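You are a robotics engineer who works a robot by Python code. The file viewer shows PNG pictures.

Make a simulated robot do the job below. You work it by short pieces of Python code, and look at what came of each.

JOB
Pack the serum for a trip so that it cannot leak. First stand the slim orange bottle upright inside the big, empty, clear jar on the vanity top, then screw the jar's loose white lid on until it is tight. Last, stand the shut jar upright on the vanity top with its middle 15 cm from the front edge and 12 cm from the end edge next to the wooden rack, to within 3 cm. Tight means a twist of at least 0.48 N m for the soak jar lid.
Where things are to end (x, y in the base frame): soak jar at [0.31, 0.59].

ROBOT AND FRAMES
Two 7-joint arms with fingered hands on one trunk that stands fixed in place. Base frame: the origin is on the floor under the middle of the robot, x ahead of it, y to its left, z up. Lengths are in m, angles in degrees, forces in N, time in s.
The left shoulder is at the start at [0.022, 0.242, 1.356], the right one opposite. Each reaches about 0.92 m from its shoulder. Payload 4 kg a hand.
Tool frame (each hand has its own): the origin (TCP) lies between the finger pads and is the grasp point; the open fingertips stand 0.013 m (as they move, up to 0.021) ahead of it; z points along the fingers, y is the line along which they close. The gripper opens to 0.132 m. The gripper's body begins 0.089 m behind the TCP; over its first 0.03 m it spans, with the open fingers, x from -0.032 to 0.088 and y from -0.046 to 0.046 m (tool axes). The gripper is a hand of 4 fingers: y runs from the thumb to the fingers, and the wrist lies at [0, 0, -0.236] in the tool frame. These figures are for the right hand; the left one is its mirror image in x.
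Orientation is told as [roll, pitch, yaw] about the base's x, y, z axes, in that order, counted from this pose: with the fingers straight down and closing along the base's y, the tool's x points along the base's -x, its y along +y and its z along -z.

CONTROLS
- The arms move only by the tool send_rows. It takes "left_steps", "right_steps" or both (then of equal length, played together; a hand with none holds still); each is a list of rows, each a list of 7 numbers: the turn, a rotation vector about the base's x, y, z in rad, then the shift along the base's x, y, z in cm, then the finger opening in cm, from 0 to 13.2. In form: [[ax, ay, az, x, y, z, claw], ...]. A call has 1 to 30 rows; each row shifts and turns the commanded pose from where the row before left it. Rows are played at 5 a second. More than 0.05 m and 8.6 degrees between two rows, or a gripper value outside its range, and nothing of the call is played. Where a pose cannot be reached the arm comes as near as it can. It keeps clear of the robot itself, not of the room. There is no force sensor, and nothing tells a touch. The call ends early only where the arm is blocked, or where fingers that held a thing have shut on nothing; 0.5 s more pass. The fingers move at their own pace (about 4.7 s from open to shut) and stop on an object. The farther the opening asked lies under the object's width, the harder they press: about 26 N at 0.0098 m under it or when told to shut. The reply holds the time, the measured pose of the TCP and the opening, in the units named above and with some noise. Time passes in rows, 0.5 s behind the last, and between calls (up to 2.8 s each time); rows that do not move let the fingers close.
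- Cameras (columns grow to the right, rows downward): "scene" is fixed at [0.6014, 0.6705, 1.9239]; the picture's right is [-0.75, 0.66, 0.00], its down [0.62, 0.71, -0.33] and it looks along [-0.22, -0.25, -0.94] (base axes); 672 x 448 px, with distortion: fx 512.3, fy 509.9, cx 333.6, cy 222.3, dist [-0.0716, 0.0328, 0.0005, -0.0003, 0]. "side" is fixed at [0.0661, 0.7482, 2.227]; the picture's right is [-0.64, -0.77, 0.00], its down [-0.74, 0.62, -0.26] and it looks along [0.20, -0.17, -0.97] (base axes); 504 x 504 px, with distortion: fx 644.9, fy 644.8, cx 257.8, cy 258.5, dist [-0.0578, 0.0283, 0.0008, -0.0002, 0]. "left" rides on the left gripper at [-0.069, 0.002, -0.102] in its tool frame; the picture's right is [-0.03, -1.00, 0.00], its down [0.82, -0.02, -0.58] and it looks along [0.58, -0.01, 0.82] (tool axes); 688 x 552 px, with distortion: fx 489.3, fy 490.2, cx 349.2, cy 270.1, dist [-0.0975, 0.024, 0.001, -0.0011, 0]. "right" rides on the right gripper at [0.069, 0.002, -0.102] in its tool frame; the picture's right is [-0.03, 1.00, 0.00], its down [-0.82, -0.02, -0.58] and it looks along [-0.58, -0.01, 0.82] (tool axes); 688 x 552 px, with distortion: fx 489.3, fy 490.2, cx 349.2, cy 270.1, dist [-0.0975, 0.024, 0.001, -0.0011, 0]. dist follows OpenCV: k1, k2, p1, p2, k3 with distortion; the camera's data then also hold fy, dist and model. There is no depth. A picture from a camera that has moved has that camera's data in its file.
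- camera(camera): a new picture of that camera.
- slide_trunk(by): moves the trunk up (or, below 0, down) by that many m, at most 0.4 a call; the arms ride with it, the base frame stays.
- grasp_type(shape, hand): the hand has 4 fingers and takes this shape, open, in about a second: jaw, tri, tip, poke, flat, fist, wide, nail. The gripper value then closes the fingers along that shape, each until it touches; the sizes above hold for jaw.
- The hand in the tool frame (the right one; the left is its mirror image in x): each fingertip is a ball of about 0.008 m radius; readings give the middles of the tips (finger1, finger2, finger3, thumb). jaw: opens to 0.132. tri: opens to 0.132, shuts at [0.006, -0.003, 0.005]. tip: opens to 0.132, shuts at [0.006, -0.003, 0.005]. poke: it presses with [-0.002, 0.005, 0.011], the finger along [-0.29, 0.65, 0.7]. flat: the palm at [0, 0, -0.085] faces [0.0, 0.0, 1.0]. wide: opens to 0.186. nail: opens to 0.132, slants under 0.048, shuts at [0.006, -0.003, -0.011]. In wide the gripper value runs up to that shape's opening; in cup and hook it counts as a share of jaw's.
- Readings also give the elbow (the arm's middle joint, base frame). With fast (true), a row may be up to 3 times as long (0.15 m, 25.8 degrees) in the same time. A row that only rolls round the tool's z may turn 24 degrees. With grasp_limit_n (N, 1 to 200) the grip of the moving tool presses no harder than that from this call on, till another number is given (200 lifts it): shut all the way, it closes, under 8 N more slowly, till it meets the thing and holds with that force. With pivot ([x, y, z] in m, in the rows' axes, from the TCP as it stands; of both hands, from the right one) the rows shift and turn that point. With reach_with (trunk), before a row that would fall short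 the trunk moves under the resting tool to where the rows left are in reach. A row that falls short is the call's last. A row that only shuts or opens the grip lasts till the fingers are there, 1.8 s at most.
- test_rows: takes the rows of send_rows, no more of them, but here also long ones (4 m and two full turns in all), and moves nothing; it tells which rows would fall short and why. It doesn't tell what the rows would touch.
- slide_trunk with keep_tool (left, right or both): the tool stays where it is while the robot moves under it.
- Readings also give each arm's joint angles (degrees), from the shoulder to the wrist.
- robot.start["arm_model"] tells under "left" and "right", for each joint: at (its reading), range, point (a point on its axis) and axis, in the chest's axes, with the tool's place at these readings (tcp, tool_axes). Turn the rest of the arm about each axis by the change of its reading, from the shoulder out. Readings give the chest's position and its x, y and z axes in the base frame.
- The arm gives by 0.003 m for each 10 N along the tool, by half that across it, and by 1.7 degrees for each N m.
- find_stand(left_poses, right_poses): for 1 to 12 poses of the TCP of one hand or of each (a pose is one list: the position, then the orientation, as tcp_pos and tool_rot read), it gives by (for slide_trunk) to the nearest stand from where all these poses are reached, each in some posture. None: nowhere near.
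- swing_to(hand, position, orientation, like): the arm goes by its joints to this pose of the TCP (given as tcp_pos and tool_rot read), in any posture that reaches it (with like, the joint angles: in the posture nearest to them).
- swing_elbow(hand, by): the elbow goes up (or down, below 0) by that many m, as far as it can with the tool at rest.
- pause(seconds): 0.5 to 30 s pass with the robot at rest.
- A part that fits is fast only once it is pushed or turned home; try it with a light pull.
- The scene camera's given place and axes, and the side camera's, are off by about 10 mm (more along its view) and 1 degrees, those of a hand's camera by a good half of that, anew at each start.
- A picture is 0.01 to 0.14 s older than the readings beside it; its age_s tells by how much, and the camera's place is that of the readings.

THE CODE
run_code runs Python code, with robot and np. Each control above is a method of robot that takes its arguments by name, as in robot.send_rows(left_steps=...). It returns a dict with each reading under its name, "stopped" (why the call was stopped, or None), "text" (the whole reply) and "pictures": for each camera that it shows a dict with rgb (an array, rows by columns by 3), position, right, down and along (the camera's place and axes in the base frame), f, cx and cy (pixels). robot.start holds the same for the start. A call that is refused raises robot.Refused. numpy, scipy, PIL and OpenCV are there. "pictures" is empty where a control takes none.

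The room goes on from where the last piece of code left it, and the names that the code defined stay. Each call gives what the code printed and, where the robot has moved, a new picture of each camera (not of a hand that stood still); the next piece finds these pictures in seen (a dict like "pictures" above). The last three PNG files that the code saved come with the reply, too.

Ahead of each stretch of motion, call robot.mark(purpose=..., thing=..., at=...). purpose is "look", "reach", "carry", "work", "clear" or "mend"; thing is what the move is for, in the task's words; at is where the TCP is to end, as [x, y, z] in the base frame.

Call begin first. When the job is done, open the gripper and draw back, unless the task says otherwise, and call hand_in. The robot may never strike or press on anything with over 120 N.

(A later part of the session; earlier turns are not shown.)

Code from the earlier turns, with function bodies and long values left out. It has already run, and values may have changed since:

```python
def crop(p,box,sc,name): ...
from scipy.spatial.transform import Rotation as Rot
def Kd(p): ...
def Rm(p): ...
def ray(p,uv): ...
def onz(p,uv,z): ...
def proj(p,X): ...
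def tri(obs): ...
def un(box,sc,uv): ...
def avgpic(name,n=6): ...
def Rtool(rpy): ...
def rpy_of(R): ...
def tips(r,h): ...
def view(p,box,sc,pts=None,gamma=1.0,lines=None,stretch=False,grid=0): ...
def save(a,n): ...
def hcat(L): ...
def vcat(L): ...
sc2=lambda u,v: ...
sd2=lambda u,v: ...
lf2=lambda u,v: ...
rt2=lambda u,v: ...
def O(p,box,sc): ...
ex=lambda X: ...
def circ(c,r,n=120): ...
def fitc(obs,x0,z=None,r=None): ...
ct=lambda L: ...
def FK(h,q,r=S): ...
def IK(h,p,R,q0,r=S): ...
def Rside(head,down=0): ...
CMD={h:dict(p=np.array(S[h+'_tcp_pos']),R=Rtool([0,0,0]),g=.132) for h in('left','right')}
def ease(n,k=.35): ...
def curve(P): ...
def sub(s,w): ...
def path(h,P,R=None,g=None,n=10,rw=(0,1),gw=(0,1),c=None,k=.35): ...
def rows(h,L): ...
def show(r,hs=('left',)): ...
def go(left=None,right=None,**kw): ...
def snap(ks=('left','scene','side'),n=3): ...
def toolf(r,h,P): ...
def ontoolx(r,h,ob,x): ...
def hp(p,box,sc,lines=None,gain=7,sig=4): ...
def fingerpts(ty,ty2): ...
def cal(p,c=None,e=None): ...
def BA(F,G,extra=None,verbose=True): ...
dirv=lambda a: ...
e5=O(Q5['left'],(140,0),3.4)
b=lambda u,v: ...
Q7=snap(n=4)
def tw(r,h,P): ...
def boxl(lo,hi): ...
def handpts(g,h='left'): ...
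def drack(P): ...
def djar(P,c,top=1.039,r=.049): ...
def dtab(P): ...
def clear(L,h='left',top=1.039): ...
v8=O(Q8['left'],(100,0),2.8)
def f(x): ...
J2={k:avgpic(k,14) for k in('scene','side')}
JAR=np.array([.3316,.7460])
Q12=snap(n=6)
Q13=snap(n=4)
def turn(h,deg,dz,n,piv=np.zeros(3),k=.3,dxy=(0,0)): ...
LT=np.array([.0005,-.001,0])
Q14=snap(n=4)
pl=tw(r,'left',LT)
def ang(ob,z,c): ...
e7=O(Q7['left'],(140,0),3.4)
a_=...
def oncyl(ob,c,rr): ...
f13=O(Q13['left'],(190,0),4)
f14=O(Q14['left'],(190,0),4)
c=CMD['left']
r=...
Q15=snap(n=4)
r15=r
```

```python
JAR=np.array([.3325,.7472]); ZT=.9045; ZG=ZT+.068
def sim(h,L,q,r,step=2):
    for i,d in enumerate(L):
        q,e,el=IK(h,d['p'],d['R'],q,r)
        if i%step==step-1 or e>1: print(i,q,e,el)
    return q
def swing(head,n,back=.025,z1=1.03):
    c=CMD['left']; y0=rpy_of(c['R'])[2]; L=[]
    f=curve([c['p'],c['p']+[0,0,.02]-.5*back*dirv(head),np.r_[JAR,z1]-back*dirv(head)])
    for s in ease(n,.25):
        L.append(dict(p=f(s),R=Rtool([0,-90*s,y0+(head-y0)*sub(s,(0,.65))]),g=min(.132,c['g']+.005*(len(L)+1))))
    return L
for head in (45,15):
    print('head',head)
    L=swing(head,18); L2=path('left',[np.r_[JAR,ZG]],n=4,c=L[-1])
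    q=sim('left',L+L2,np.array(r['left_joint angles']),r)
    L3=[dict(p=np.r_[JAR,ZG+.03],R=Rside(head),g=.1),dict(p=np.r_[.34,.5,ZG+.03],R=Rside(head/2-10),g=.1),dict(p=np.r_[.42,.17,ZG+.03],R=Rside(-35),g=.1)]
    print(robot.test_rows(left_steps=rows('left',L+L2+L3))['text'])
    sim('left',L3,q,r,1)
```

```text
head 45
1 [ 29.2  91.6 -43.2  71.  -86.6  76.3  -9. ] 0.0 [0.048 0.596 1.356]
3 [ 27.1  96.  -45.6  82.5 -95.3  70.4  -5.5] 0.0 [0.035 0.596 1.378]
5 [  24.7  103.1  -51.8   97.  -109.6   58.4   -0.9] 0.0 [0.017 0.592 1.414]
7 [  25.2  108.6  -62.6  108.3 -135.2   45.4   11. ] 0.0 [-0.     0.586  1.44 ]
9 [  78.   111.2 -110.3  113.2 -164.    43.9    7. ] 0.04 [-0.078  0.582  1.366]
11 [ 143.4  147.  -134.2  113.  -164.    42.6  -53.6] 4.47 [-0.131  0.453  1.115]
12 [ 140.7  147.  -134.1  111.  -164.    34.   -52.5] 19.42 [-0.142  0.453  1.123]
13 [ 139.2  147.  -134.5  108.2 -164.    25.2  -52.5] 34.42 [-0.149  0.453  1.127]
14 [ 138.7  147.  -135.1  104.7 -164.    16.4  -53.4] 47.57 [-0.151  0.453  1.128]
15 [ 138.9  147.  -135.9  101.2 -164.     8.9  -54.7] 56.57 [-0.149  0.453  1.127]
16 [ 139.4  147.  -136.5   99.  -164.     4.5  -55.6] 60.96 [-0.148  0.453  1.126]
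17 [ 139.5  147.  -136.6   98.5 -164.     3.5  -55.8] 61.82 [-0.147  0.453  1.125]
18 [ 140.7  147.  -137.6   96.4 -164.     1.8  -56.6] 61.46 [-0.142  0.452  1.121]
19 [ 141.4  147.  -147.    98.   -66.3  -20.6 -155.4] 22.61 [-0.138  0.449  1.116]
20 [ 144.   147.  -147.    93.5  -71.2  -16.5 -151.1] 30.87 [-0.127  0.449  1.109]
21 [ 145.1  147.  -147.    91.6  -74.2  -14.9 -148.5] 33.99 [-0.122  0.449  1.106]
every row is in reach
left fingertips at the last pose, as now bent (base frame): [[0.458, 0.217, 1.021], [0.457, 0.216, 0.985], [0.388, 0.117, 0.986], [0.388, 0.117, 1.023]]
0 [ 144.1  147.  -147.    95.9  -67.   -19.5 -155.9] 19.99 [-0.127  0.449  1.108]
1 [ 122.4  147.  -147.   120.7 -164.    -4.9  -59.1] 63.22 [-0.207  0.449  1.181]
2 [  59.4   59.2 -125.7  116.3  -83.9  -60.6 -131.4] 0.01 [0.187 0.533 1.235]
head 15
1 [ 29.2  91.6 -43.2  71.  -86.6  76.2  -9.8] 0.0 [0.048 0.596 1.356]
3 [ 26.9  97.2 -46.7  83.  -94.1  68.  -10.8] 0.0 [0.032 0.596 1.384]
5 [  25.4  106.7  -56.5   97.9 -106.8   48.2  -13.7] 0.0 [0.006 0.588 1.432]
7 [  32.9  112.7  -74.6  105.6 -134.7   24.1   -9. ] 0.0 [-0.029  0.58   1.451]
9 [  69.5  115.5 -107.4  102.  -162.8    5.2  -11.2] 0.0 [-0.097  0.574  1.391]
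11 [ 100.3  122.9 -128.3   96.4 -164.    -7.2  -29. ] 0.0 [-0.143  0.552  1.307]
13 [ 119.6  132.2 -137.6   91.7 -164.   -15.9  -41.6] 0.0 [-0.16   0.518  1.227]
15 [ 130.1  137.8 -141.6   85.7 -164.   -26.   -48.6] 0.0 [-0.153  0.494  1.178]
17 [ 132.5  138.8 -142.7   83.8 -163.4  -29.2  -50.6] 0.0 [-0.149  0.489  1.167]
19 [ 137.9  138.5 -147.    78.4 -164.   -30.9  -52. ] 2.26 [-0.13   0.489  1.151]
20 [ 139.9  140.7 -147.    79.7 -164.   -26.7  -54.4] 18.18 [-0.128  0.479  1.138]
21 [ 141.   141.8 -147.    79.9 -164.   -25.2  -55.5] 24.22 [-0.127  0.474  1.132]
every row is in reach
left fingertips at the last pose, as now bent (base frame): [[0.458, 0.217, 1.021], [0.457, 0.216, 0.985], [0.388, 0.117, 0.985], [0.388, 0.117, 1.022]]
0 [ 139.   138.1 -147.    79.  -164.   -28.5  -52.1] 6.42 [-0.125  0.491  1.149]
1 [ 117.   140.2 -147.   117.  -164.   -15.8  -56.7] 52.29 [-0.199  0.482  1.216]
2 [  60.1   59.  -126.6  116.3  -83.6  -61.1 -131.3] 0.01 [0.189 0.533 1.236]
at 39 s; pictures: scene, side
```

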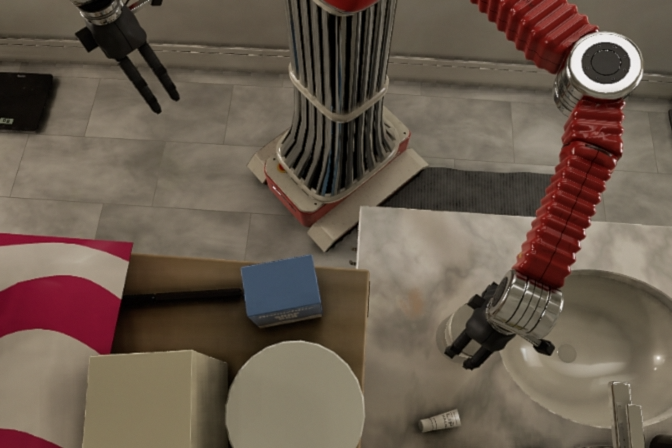

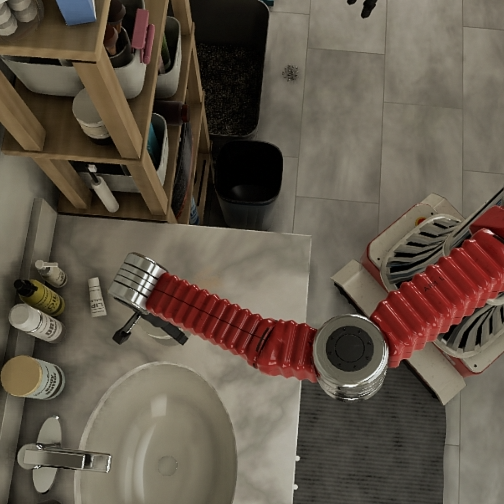

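```python
rr=r15
for H,zg,head in [((.42,.22),1.08,45),((.42,.22),1.08,70),((.42,.25),1.08,95),((.42,.25),1.10,110),((.40,.28),1.10,115)]:
    print(H,zg,head)
    pre=np.r_[H,zg]-.07*dirv(head)
    L=path('right',[pre],Rside(head),n=20); L+=path('right',[np.r_[H,zg]],n=4,c=L[-1])
    q=sim('right',L,np.array(rr['right_joint angles']),rr,4)
    print(robot.test_rows(right_steps=rows('right',L))['text'])
    print('left',IK('left',np.r_[H,zg+.095],Rtool([0,0,100]),np.array([50,70,-30,100,-80,100,60]),rr))
print(Rside(90).round(2))
```

```text
(0.42, 0.22) 1.08 45
3 [  82.3    2.1  -64.3   85.5   71.9 -109.6  -16.6] 0.0 [ 0.376 -0.228  1.318]
7 [ 74.9   9.  -72.3 112.5  50.1 -96.6 -10.5] 0.0 [ 0.366 -0.269  1.269]
11 [ 66.4  13.5 -89.7 126.7  11.  -83.5  -5.2] 0.0 [ 0.344 -0.295  1.212]
15 [  57.3   15.  -106.4  121.7  -33.1  -70.1    2.6] 0.0 [ 0.31  -0.306  1.157]
19 [  54.8   14.6 -110.5  116.6  -47.5  -66.6    7.8] 0.0 [ 0.3   -0.304  1.142]
23 [  57.     7.8 -106.8  104.8  -43.4  -60.7   10.7] 0.0 [ 0.313 -0.261  1.152]
every row is in reach
right fingertips at the last pose, as now bent (base frame): [[0.37, 0.276, 1.064], [0.37, 0.276, 1.1], [0.475, 0.172, 1.1], [0.475, 0.172, 1.064]]
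left (array([ 68.9,  46.2, -53.3, 118.5, -93.9, 115. ,  76.6]), 0.0, array([0.274, 0.48 , 1.275]))
(0.42, 0.22) 1.08 70
3 [  81.7    2.9  -63.3   85.6   72.5 -108.6  -18.9] 0.0 [ 0.376 -0.233  1.315]
7 [ 70.9  13.7 -67.2 112.6  54.  -89.3 -22.1] 0.0 [ 0.357 -0.299  1.248]
11 [ 55.6  24.4 -75.1 125.2  24.4 -59.3 -30.8] 0.0 [ 0.302 -0.361  1.17 ]
15 [ 38.6  28.5 -76.1 117.1  -1.9 -20.  -39.6] 0.0 [ 0.23  -0.385  1.104]
19 [ 33.   27.1 -73.4 110.8  -8.2  -5.5 -43.2] 0.0 [ 0.207 -0.377  1.083]
23 [ 36.6  16.2 -74.8 100.4  -8.   -6.5 -43.2] 0.0 [ 0.234 -0.313  1.079]
every row is in reach
right fingertips at the last pose, as now bent (base frame): [[0.351, 0.25, 1.064], [0.351, 0.25, 1.1], [0.49, 0.2, 1.1], [0.49, 0.2, 1.064]]
left (array([ 68.9,  46.2, -53.3, 118.5, -93.9, 115. ,  76.6]), 0.0, array([0.274, 0.48 , 1.275]))
(0.42, 0.25) 1.08 95
3 [  81.3    3.1  -62.6   84.7   73.3 -107.6  -21.4] 0.0 [ 0.375 -0.234  1.313]
7 [ 67.9  14.5 -62.6 107.8  60.6 -83.4 -34.9] 0.0 [ 0.351 -0.305  1.234]
11 [ 52.1  23.8 -65.2 112.6  56.4 -46.4 -65.6] 0.0 [ 0.293 -0.36   1.157]
15 [  35.7   18.   -57.1   95.8  103.   -35.8 -146.6] 0.0 [ 0.235 -0.327  1.083]
19 [  31.1   11.6  -50.7   86.3  113.3  -46.9 -169.4] 0.0 [ 0.219 -0.29   1.063]
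23 [  33.2    3.   -54.1   79.6  110.1  -43.1 -169.5] 0.0 [ 0.23  -0.236  1.066]
every row is in reach
right fingertips at the last pose, as now bent (base frame): [[0.345, 0.249, 1.064], [0.345, 0.249, 1.1], [0.492, 0.262, 1.1], [0.492, 0.262, 1.064]]
left (array([ 67. ,  50.2, -50.8, 118.6, -93.8, 115. ,  72.4]), 0.0, array([0.255, 0.499, 1.275]))
(0.42, 0.25) 1.1 110
3 [  81.3    3.2  -62.    84.    74.  -107.3  -23. ] 0.0 [ 0.375 -0.235  1.312]
7 [ 66.9  14.4 -59.2 103.9  66.4 -82.2 -43.1] 0.0 [ 0.349 -0.305  1.229]
11 [ 49.5  19.4 -55.6 103.3  77.  -53.2 -89.4] 0.0 [ 0.292 -0.336  1.144]
15 [  37.8    7.2  -44.6   80.3  107.1  -62.3 -155.2] 0.0 [ 0.255 -0.265  1.087]
19 [  36.9   -0.7  -38.1   67.8  109.   -74.6 -172. ] 0.0 [ 0.252 -0.219  1.085]
23 [  36.4   -7.2  -41.1   65.5  105.3  -69.6 -172. ] 0.0 [ 0.246 -0.178  1.087]
every row is in reach
right fingertips at the last pose, as now bent (base frame): [[0.348, 0.23, 1.084], [0.348, 0.23, 1.12], [0.487, 0.28, 1.12], [0.487, 0.28, 1.084]]
left (array([ 71.6,  50.7, -53. , 117.9, -90.6, 115. ,  73.2]), 0.0, array([0.259, 0.5  , 1.294]))
(0.4, 0.28) 1.1 115
3 [  81.2    2.9  -61.9   83.7   74.2 -107.1  -23.2] 0.0 [ 0.375 -0.233  1.312]
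7 [ 66.6  13.  -59.  102.7  67.4 -81.9 -44.3] 0.0 [ 0.35  -0.296  1.228]
11 [ 49.3  15.9 -55.2 100.5  79.2 -55.  -92.6] 0.0 [ 0.296 -0.315  1.139]
15 [  39.3    2.2  -45.1   75.   107.   -66.  -157.1] 0.0 [ 0.262 -0.234  1.093]
19 [  34.   -14.7  -21.6   61.5   90.   -88.9 -172. ] 1.44 [ 0.234 -0.142  1.088]
20 [  33.9  -15.2  -22.6   61.4   90.   -87.8 -172. ] 1.5 [ 0.233 -0.138  1.088]
21 [  33.6  -16.5  -25.2   61.1   90.   -85.  -172. ] 1.87 [ 0.229 -0.129  1.089]
22 [  33.4  -17.9  -27.7   60.5   90.   -82.1 -172. ] 2.56 [ 0.226 -0.12   1.091]
23 [  33.4  -18.4  -28.7   60.2   90.   -81.  -172. ] 2.91 [ 0.225 -0.117  1.092]
right hand would fall short: row 21, 22, 23, 24 (row 21: the arm would meet the robot's body; short by 0.011 m and 0.0 degrees; another posture of the arm reaches the last pose; with reach_with the robot looks for a place from which the rows are in reach)
right fingertips at the last pose, as now bent (base frame): [[0.33, 0.254, 1.084], [0.33, 0.254, 1.12], [0.464, 0.317, 1.12], [0.464, 0.317, 1.084]]
left (array([ 68.5,  56.4, -49.2, 121.6, -89. , 115. ,  71.1]), 0.0, array([0.23 , 0.524, 1.293]))
[[ 0. -1.  0.]
 [-0.  0.  1.]
 [-1.  0. -0.]]
at 39 s; pictures: scene, side
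```

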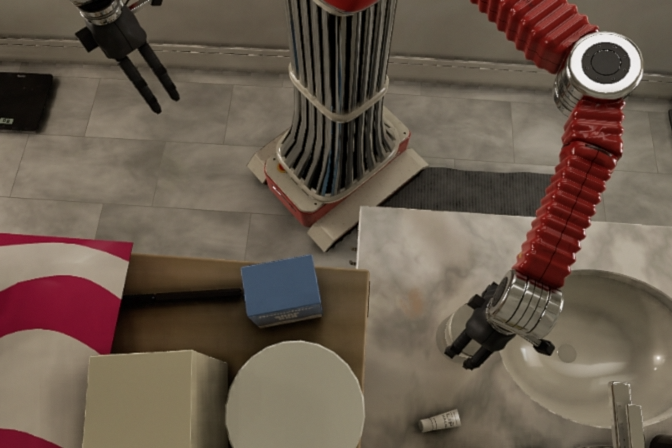

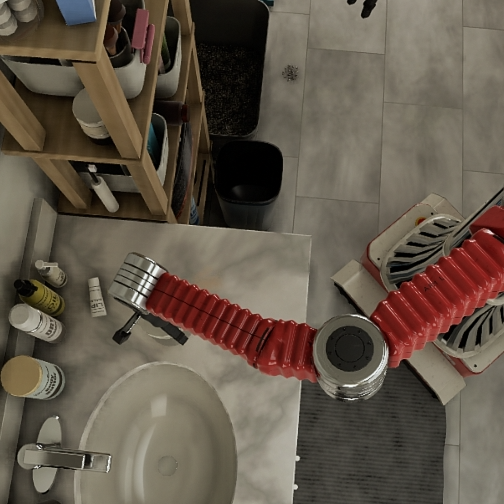

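```python
c=CMD['left']; pj=c['p']+[0,-.0005,-.035]
robot.mark(purpose='reach',thing='soak jar',at=pj.tolist())
L=path('left',[pj],n=5); L+=[dict(L[-1],g=.078),dict(L[-1],g=.078)]
r=go(left=L,grasp_limit_n=26)
Q16=snap(n=4); r16=r
save(view(Q16['left'],(0,0,688,552),2,gamma=.7),'a.png')
H=np.array([.44,.26]); HEAD=45; LIFT=.035; ZG=ZT+LIFT+.05
c=CMD['left']; ph=np.r_[H,c['p'][2]+LIFT]; RH=Rtool([0,0,190])
LL=path('left',[c['p']+[0,0,LIFT+.005],np.r_[.335,.66,ph[2]+.003],np.r_[.37,.45,ph[2]],ph],RH,n=30,rw=(.06,1),k=.45)
LR=path('right',[np.r_[H,ZG]-.11*dirv(HEAD)],Rside(HEAD),n=26); LR+=[LR[-1]]*4
print(robot.test_rows(left_steps=rows('left',LL),right_steps=rows('right',LR))['text'])
sim('left',LL,np.array(r['left_joint angles']),r,5); sim('right',LR,np.array(r['right_joint angles']),r,5)
Pp=np.array([c['p']]*2+[d['p'] for d in LL]+[LL[-1]['p']]); print('acc',np.abs(np.diff(Pp,2,axis=0)).max(0)/.04,'vmax',np.linalg.norm(np.diff(Pp,axis=0),axis=1).max()*5); print((Pp[2:14]-c['p']).round(4))
```

```text
t 42.4 stopped None chest [0.004, 0.0, 1.3537]
left [0.3319, 0.7486, 1.0133] [0.1, 0.4, 102.4] gap 0.082 q [27.8, 88.5, -44.3, 66.3, -83.9, 74.1, -11.2] elbow [0.0561, 0.592, 1.3392]
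  err mm [-2.1  0.3  1.3] deg [-0.13  0.13 -0.1 ] tips [[-0.018, 0.0479, 0.0048], [0.0174, 0.0467, 0.0056], [0.0191, -0.0484, 0.0049], [-0.0185, -0.0521, 0.0058]]
every row is in reach
left fingertips at the last pose, as now bent (base frame): [[0.429, 0.209, 1.043], [0.464, 0.217, 1.043], [0.448, 0.311, 1.043], [0.411, 0.308, 1.042]]
right fingertips at the last pose, as now bent (base frame): [[0.313, 0.239, 0.973], [0.313, 0.239, 1.009], [0.418, 0.134, 1.009], [0.418, 0.134, 0.973]]
4 [ 28.5  90.5 -43.6  69.  -83.5  75.7  -9.6] 0.0 [0.051 0.596 1.35 ]
9 [ 27.5  97.6 -45.7  90.9 -82.9  71.3  19.4] 0.0 [0.031 0.596 1.387]
14 [ 29.4  90.6 -41.  110.8 -93.8  78.3  73.5] 0.0 [0.051 0.596 1.352]
19 [  38.9   68.4  -41.4  117.6 -105.3   96.8  123.3] 0.0 [0.134 0.564 1.253]
24 [  45.7   51.9  -45.6  115.3 -111.4  106.   147.4] 0.0 [0.205 0.507 1.204]
29 [  47.2   47.8  -46.8  113.9 -112.8  107.6  151.7] 0.0 [0.222 0.489 1.196]
4 [  81.8    1.9  -64.5   85.    71.8 -109.5  -16.6] 0.0 [ 0.375 -0.226  1.315]
9 [ 72.9   8.7 -74.1 110.8  49.3 -95.4 -10.3] 0.0 [ 0.363 -0.267  1.256]
14 [ 62.9  12.8 -93.  122.3   8.5 -81.1  -3.6] 0.0 [ 0.334 -0.291  1.19 ]
19 [  52.    13.  -109.9  112.2  -37.9  -67.5    8.3] 0.0 [ 0.291 -0.294  1.128]
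24 [  48.2   10.7 -115.5  101.5  -58.1  -64.9   18.6] 0.0 [ 0.275 -0.281  1.108]
29 [  48.1   10.6 -115.5  101.3  -58.4  -64.9   18.8] 0.0 [ 0.274 -0.28   1.107]
acc [0.02723586 0.15126515 0.11768935] vmax 0.1460115118305435
[[ 0.     -0.      0.0004]
 [ 0.     -0.      0.0025]
 [ 0.     -0.0004  0.007 ]
 [ 0.     -0.0017  0.0141]
 [ 0.0001 -0.0058  0.0236]
 [ 0.0002 -0.0153  0.0329]
 [ 0.0004 -0.031   0.0382]
 [ 0.0007 -0.0505  0.0389]
 [ 0.0021 -0.0727  0.0384]
 [ 0.0046 -0.0973  0.038 ]
 [ 0.0079 -0.1237  0.0375]
 [ 0.0119 -0.1514  0.0371]]
at 42 s; pictures: scene, left, side, a.png
```

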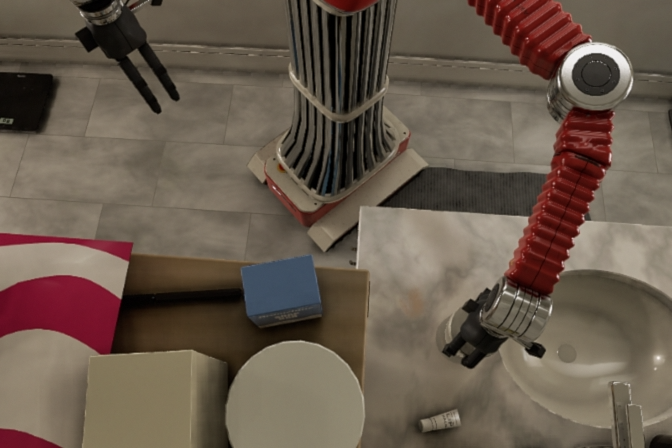

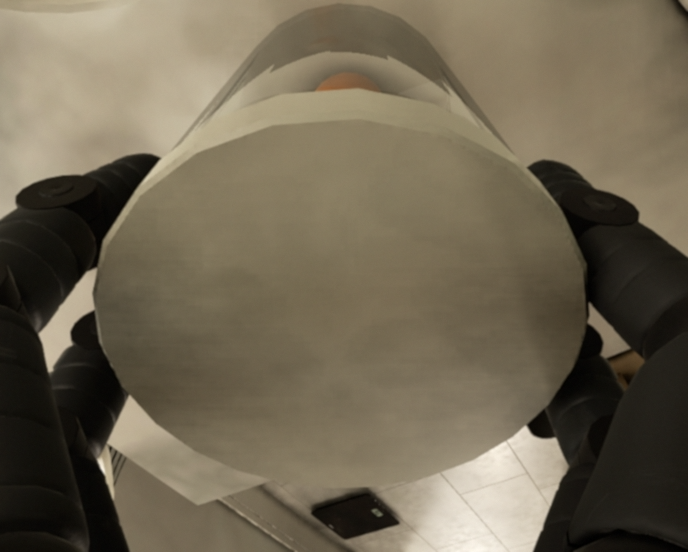

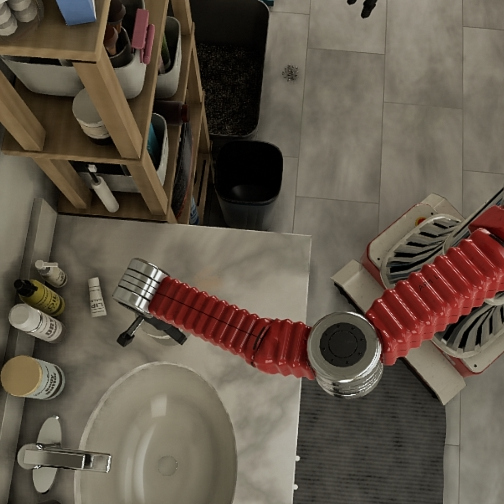

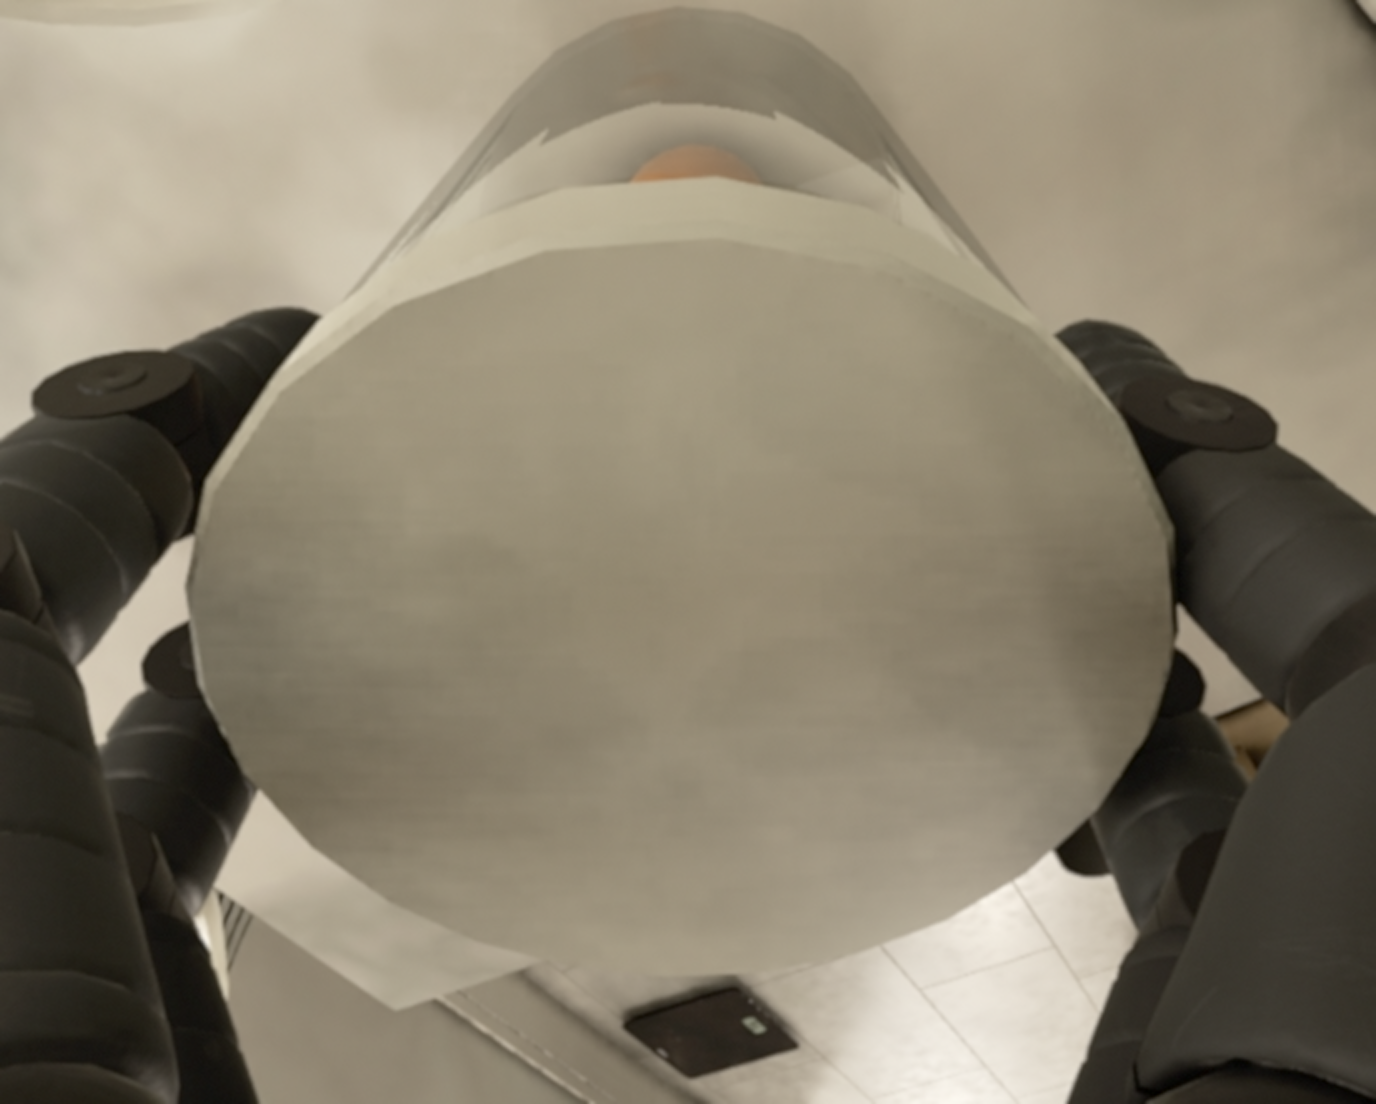

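```python
v16=O(Q16['left'],(0,0),2)
print('bottle now',fitc([v16(632,178),v16(660,153),v16(697,145),v16(732,154),v16(760,180)],[.332,.755,.91,.016],z=.91,r=.016)[0])
print('jar base',fitc([v16(545,62),v16(600,25),v16(680,7),v16(745,12),v16(805,38),v16(850,75)],[.332,.747,.907,.048],z=.907,r=.0483)[0])
print('bottle before',ct([O(J2['scene'],(428,297),14)(706,475),O(J2['side'],(130,280),14)(443,490)]))
print('lid',fitc([v16(545,251),v16(715,238),v16(395,300),v16(281,390),v16(215,495),v16(194,600),v16(212,700),v16(310,850),v16(460,940),v16(690,975),v16(945,920),v16(1095,812),v16(1150,730),v16(1171,630),v16(1166,530)],[.332,.747,1.047,.0475],r=.0475))
robot.mark(purpose='carry',thing='soak jar',at=ph.tolist())
r=go(left=LL,right=LR)
Q17=snap(('left','right','scene','side'),n=4); r17=r
save(view(Q17['right'],(0,0,688,552),2,gamma=.7),'a.png')
```

```text
bottle now [0.3354 0.7549 0.91   0.016 ]
jar base [0.3362 0.7482 0.907  0.0483]
bottle before (array([0.33  , 0.7533, 1.0315]), [0.0006, 0.0006])
lid (array([0.3358, 0.749 , 1.0483, 0.0475]), array([ 0. ,  0. ,  0.3,  0. , -0.2, -0.3, -0.5,  0.4,  0.8, -0.5, -0.3,  0.1,  0.2, -0.3,  0.2, -0. ]))
t 49.5 stopped None chest [0.0042, 0.0001, 1.354]
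left [0.4389, 0.2603, 1.0473] [-0.1, -0.1, -169.7] gap 0.0828 q [49.7, 49.3, -50.1, 114.2, -111.0, 105.7, 153.0] elbow [0.2231, 0.4949, 1.2108]
  err mm [-1.1  0.3  0.3] deg [0.08 0.12 0.3 ] tips [[-0.0185, 0.0481, 0.0067], [0.0174, 0.0467, 0.0056], [0.0183, -0.05, 0.0058], [-0.0185, -0.0521, 0.0058]]
right [0.3629, 0.1818, 0.9928] [56.2, -89.8, -11.0] gap 0.1319 q [52.0, 9.1, -119.5, 102.0, -55.8, -68.3, 21.1] elbow [0.2879, -0.2718, 1.1253]
  err mm [ 0.7 -0.4  3.3] deg [0.04 0.2  0.2 ] tips [[0.0185, 0.0741, 0.0048], [-0.0182, 0.0741, 0.0055], [-0.0175, -0.0735, 0.0048], [0.0176, -0.0745, 0.0052]]
at 50 s; pictures: scene, right, left, side, a.png
```

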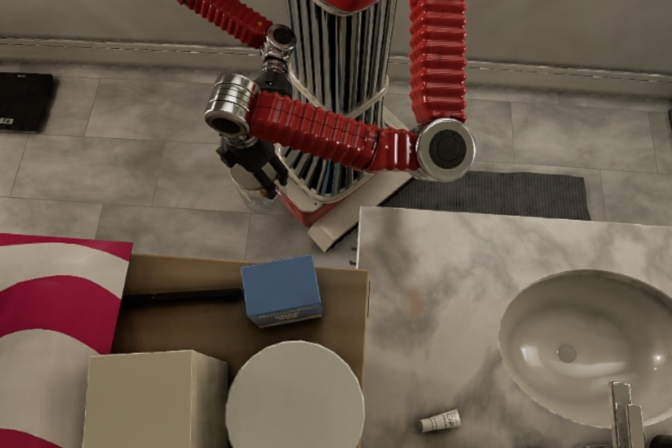

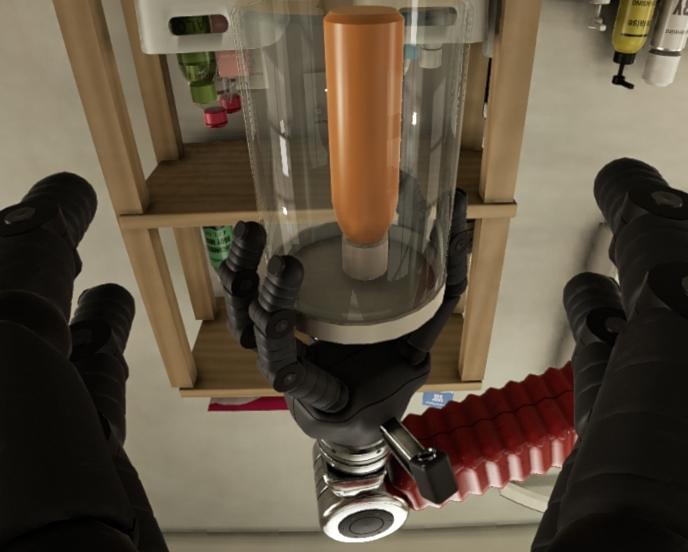

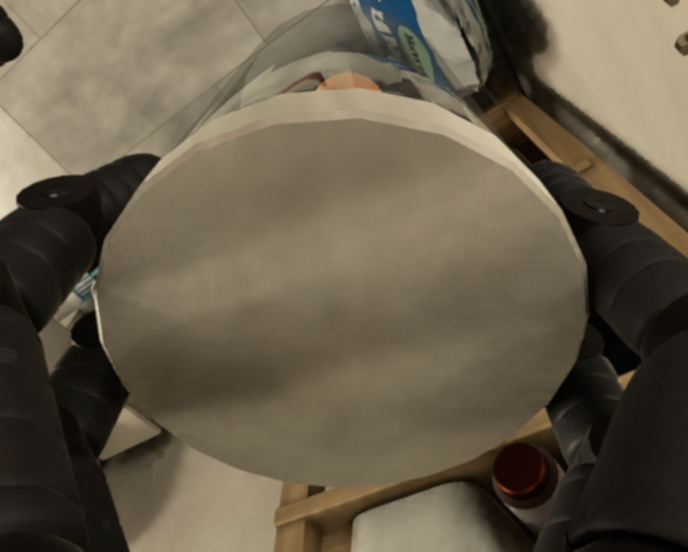

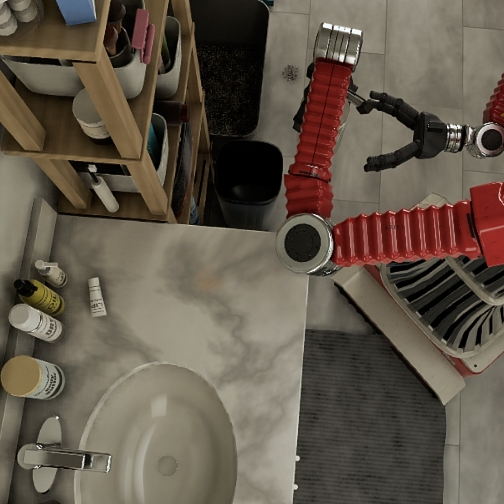

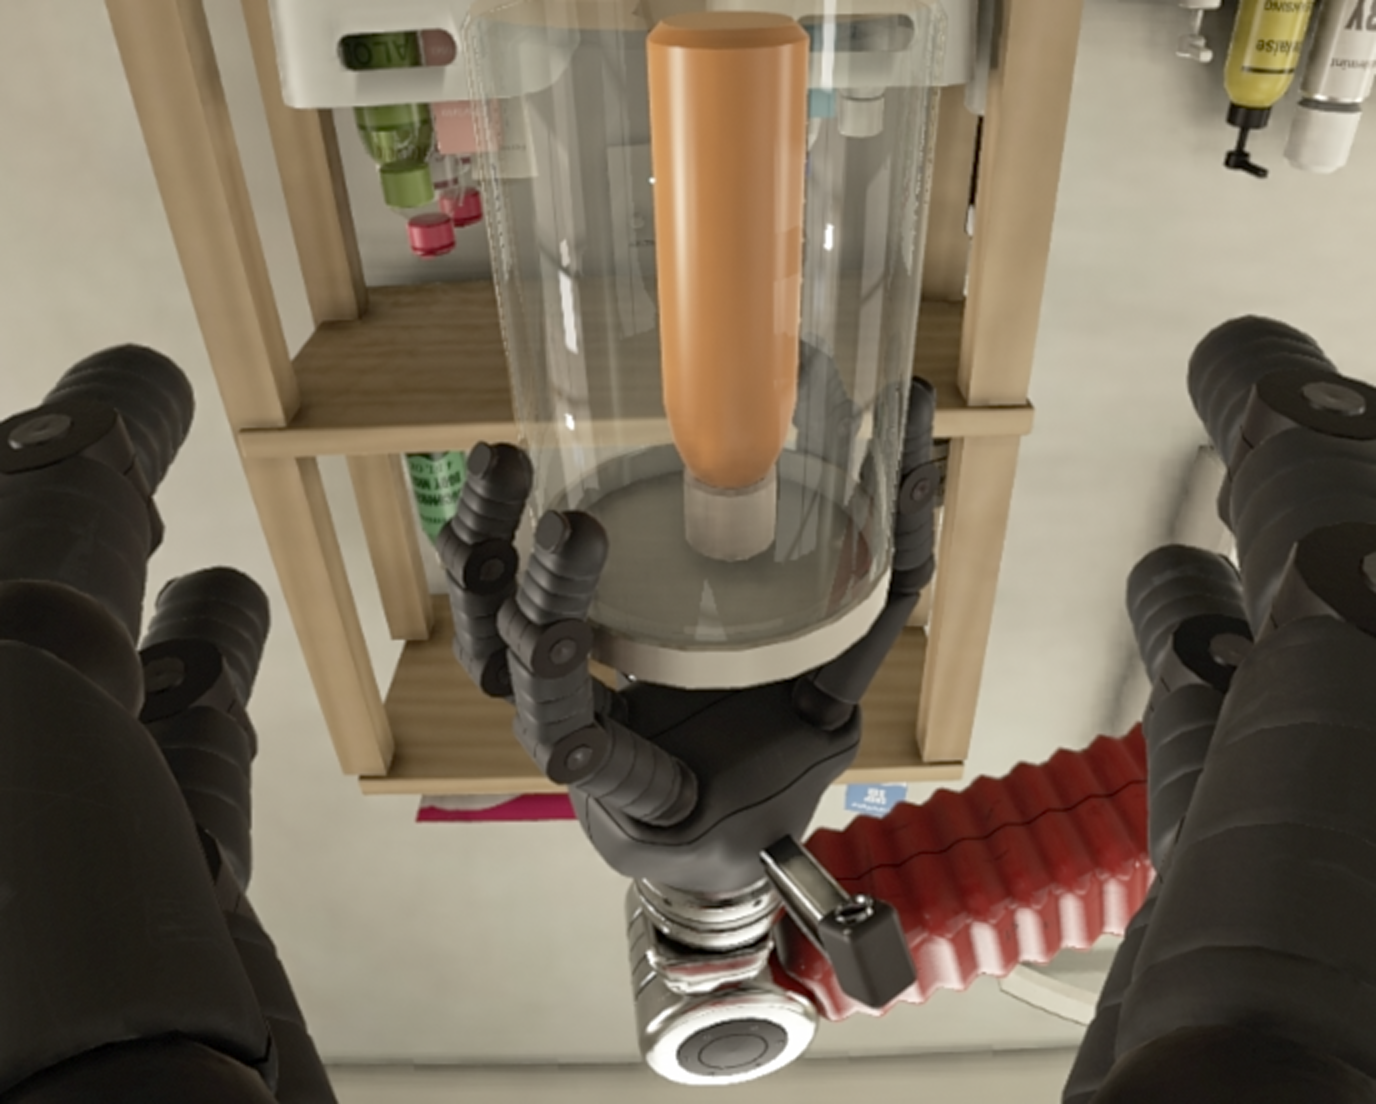

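```python
v17=O(Q17['right'],(0,0),2)
def axis2(obL,obR,rad):
    A_=[];b_=[]
    for ob,sg in((obL,1),(obR,-1)):
        o,v=ray(cal(ob[0]),ob[1]); n=np.array([-v[1],v[0]]); n/=np.linalg.norm(n); A_.append(n); b_.append(n@o[:2]+sg*rad)
    return np.linalg.solve(A_,b_).round(4)
print(axis2(v17(464,50),v17(947,50),.0481),axis2(v17(510,400),v17(914,360),.0481))
print('left tips mean',tips(r,'left').mean(0))
JH=np.array([.4395,.2612])
save(view(cal(Q17['right']),(220,190,480,370),5,tips(r,'left'),gamma=.6,lines=[circ(np.r_[JH,1.0385+.034],.0458,60),circ(np.r_[JH,1.047+.034],.0485,60)])[::-1,::-1].copy(),'a.png')
save(hp(Q17['right'],(220,190,480,370),5,gain=6)[::-1,::-1].copy(),'b.png')
```

```text
[0.4357 0.2615] [0.4358 0.2604]
left tips mean [0.4382418  0.26204587 1.04132877]
at 50 s; pictures: a.png, b.png
```

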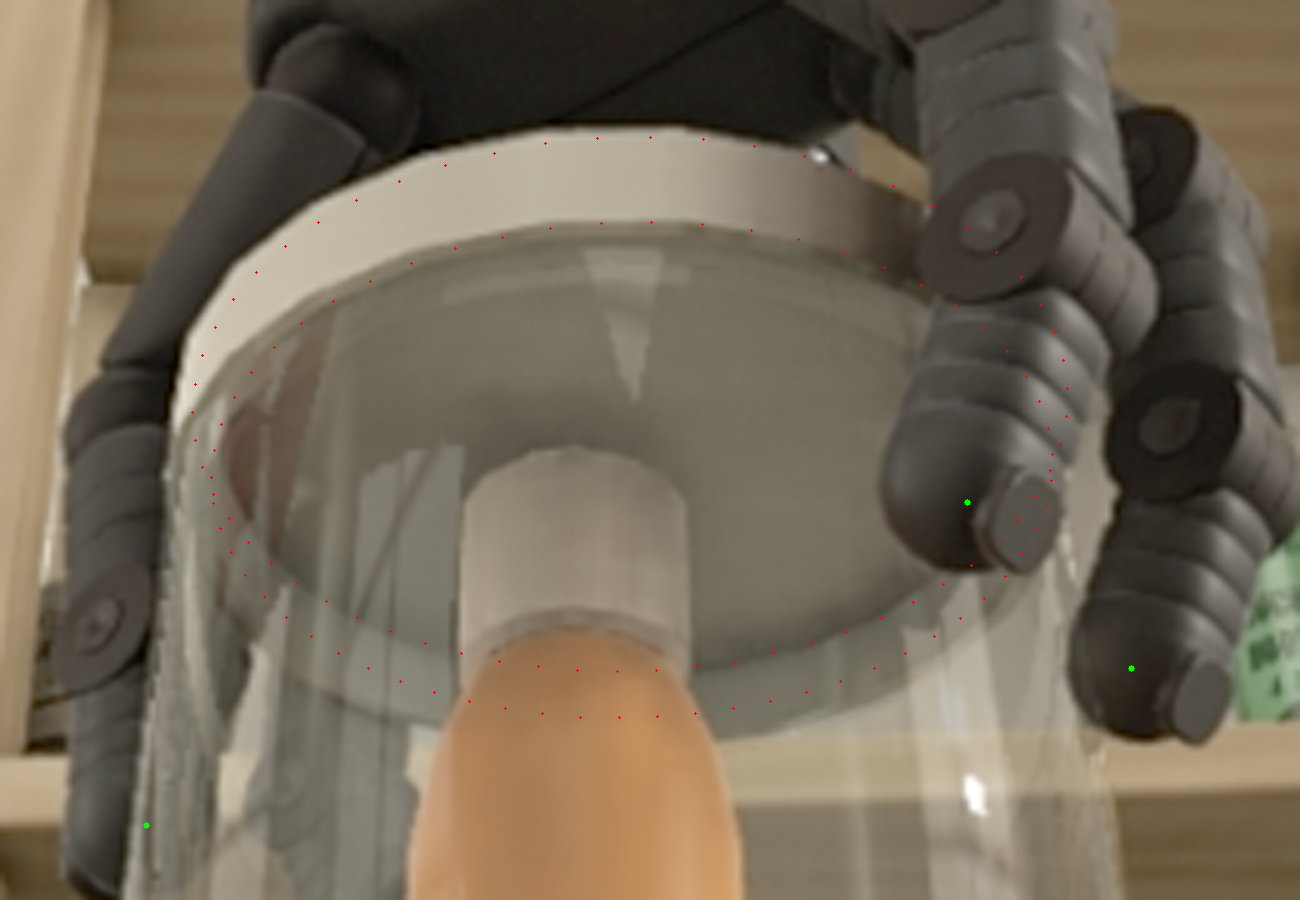

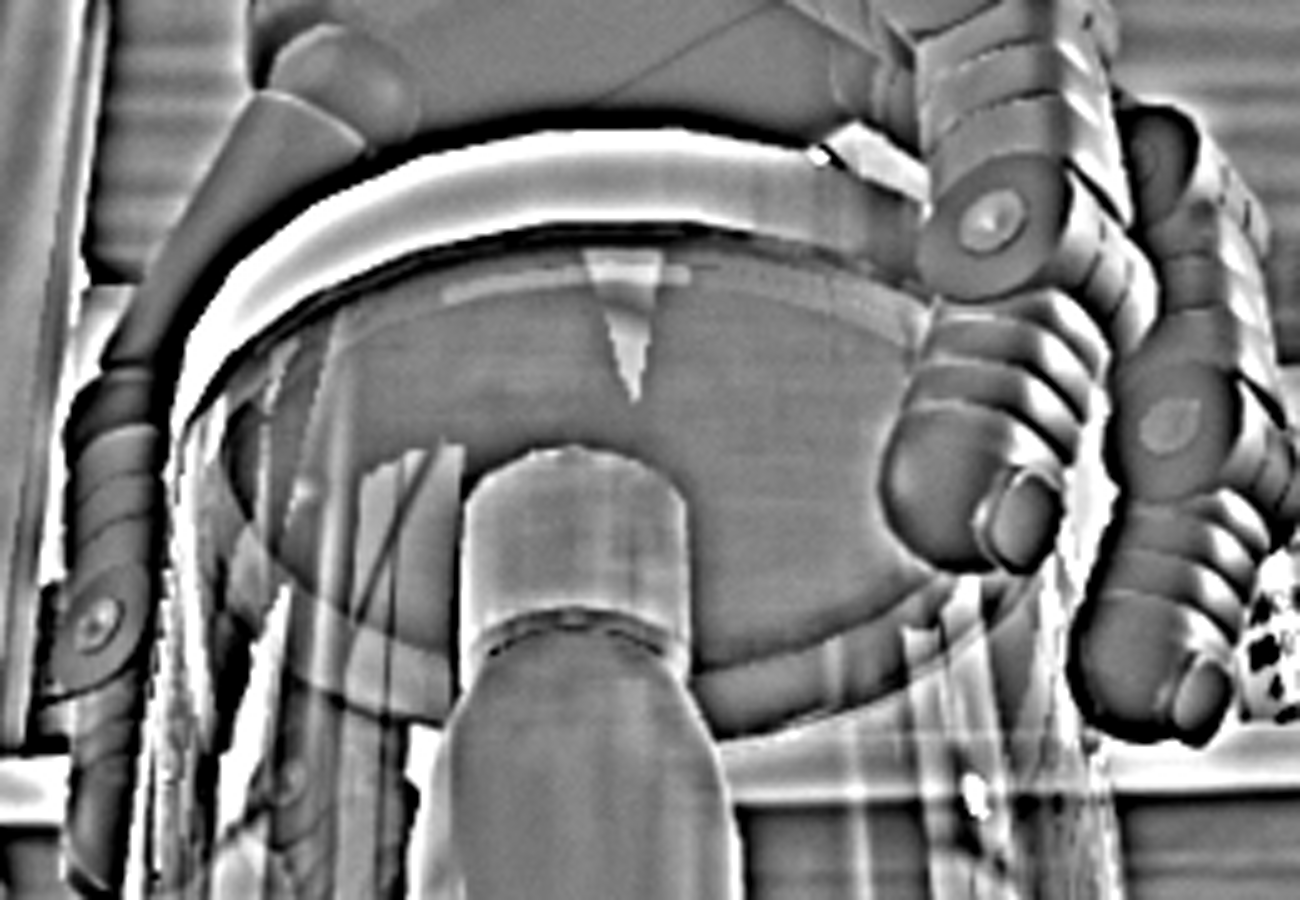

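```python
JH=np.array([.4378,.2617]); BR=np.array([.0007,-.0004,.003])
pr=np.r_[JH,.990]-BR
L=path('right',[pr],g=.113,n=9,gw=(.3,1)); L+=[dict(L[-1],g=.078)]*2
print(robot.test_rows(right_steps=rows('right',L))['text'])
robot.mark(purpose='reach',thing='soak jar',at=[float(JH[0]),float(JH[1]),.99])
r=go(right=L,grasp_limit_n=40); show(r,('left',))
Q18=snap(('left','right','scene','side'),n=3); r18=r
save(view(Q18['right'],(0,0,688,552),1.6,gamma=.6)[::-1,::-1].copy(),'a.png')
save(hcat([view(Q18['scene'],(200,60,330,220),5,gamma=.6),view(Q18['left'],(0,0,688,552),1,gamma=.7)]),'b.png')
```

```text
every row is in reach
right fingertips at the last pose, as now bent (base frame): [[0.388, 0.319, 0.971], [0.388, 0.319, 1.007], [0.493, 0.214, 1.007], [0.493, 0.214, 0.971]]
t 53.3 stopped None chest [0.0038, 0.0003, 1.3542]
right [0.4369, 0.2617, 0.9896] [54.4, -89.8, -9.2] gap 0.0858 q [53.5, -2.3, -113.9, 81.9, -51.9, -57.6, 27.1] elbow [0.2945, -0.2008, 1.1335]
  err mm [-0.2 -0.4  2.6] deg [0.03 0.2  0.2 ] tips [[0.0174, 0.0509, 0.0062], [-0.018, 0.0502, 0.0056], [-0.0184, -0.0495, 0.0061], [0.0187, -0.0496, 0.0054]]
t 53.3 stopped None chest [0.0038, 0.0003, 1.3542]
left [0.4389, 0.2603, 1.0472] [-0.1, -0.1, -169.8] gap 0.0828 q [49.7, 49.3, -50.1, 114.3, -111.0, 105.7, 153.0] elbow [0.2219, 0.496, 1.2093]
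  err mm [-1.1  0.3  0.2] deg [0.08 0.12 0.2 ] tips [[-0.0185, 0.0481, 0.0067], [0.0174, 0.0467, 0.0056], [0.0183, -0.05, 0.0058], [-0.0185, -0.0521, 0.0058]]
at 53 s; pictures: scene, right, side, a.png, b.png
```

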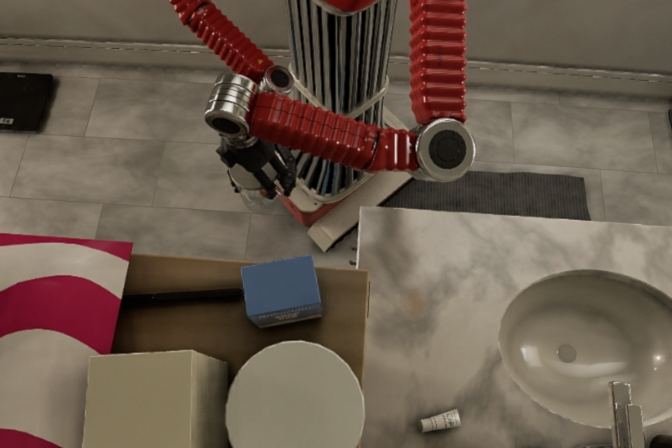

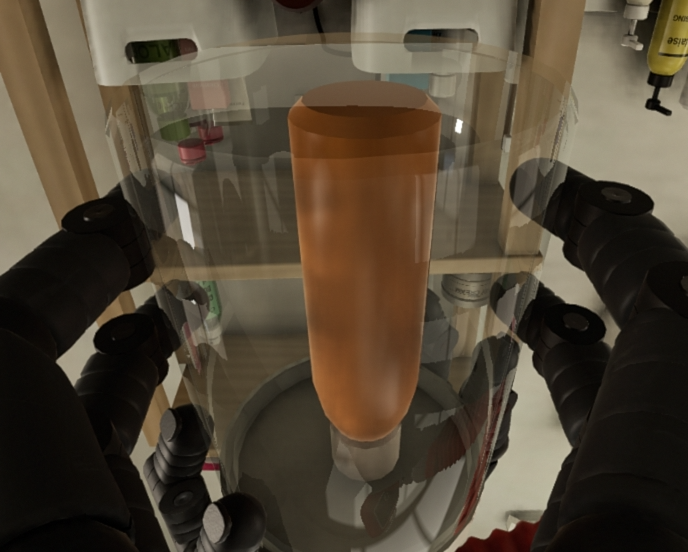

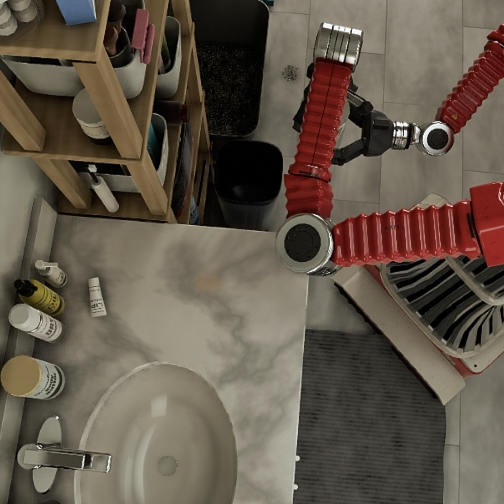

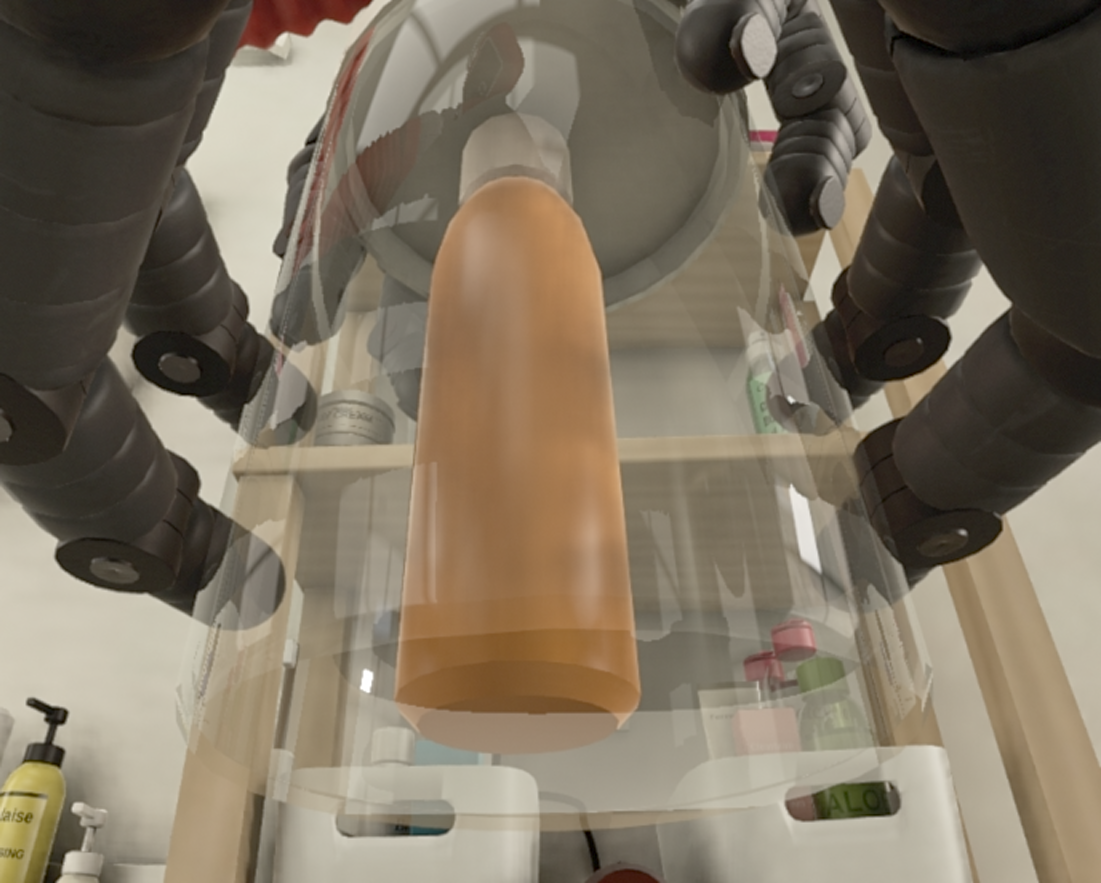

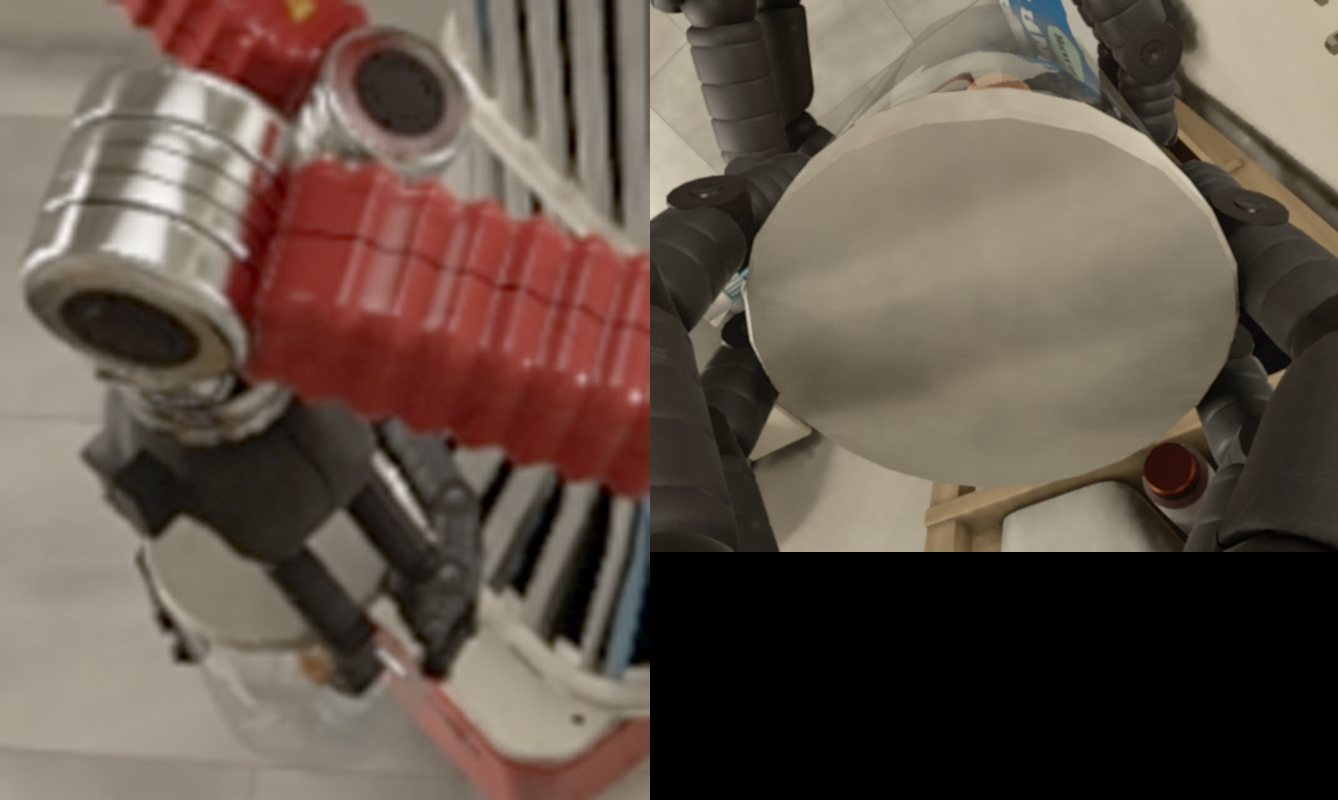

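```python
v18=O(Q18['right'],(0,0),1)
for a_,b_ in[((107,138),(577,122)),((158,290),(537,275))]:
    ax=axis2(v18(*a_),v18(*b_),.0481); print(ax,toolf(r,'right',np.r_[ax,.99]).round(4))
print(tips(r,'right').round(4)); print(np.linalg.norm(tips(r,'right')[:,:2]-JH,axis=1),np.linalg.norm(tips(r,'left')[:,:2]-JH,axis=1))
print(r['text'])
save(view(cal(Q18['side']),(280,80,420,190),8,tips(r,'right'),gamma=.6,lines=[circ(np.r_[JH,1.008],.0481,60)]),'a.png')
save(view(cal(Q18['right']),(0,0,688,552),2,tips(r,'right'),gamma=.6,lines=[circ(np.r_[JH,z],.0481,120) for z in(.941,.972,1.008)]),'b.png')
```

```text
[0.4369 0.2606] [-0.0004 -0.0008 -0.0008]
[0.4383 0.2617] [-0.0004 -0.001   0.001 ]
[[0.4051 0.302  0.9723]
 [0.4053 0.301  1.0077]
 [0.4764 0.2311 1.0078]
 [0.4758 0.2306 0.9707]]
[0.05188343 0.05103312 0.04922198 0.04913606] [0.05271324 0.05158916 0.05207623 0.05353915]
time: 53.3
left_tcp_pos: [0.4389, 0.2603, 1.0472]
left_tool_rot: [-0.1, -0.1, -169.8]
left_finger_gap: 0.0828
left_shape: tri
left_fingertips: [[-0.0185, 0.0481, 0.0067], [0.0174, 0.0467, 0.0056], [0.0183, -0.05, 0.0058], [-0.0185, -0.0521, 0.0058]]
left_joint angles: [49.7, 49.3, -50.1, 114.3, -111.0, 105.7, 153.0]
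left_elbow: [0.2219, 0.496, 1.2093]
right_tcp_pos: [0.4369, 0.2617, 0.9896]
right_tool_rot: [54.4, -89.8, -9.2]
right_finger_gap: 0.0858
right_shape: jaw
right_fingertips: [[0.0174, 0.0509, 0.0062], [-0.018, 0.0502, 0.0056], [-0.0184, -0.0495, 0.0061], [0.0187, -0.0496, 0.0054]]
right_joint angles: [53.5, -2.3, -113.9, 81.9, -51.9, -57.6, 27.1]
right_elbow: [0.2945, -0.2008, 1.1335]
right joints allow a turn about the tool's z of: [170.0, -130.0]
trunk travel left (down, up): [-0.582, 0.174]
chest position: [0.0038, 0.0003, 1.3542]
chest axes: [[0.9999, 0.0, -0.0101], [0.0, 1.0, -0.0002], [0.0101, 0.0002, 0.9999]]
at 53 s; pictures: a.png, b.png
```

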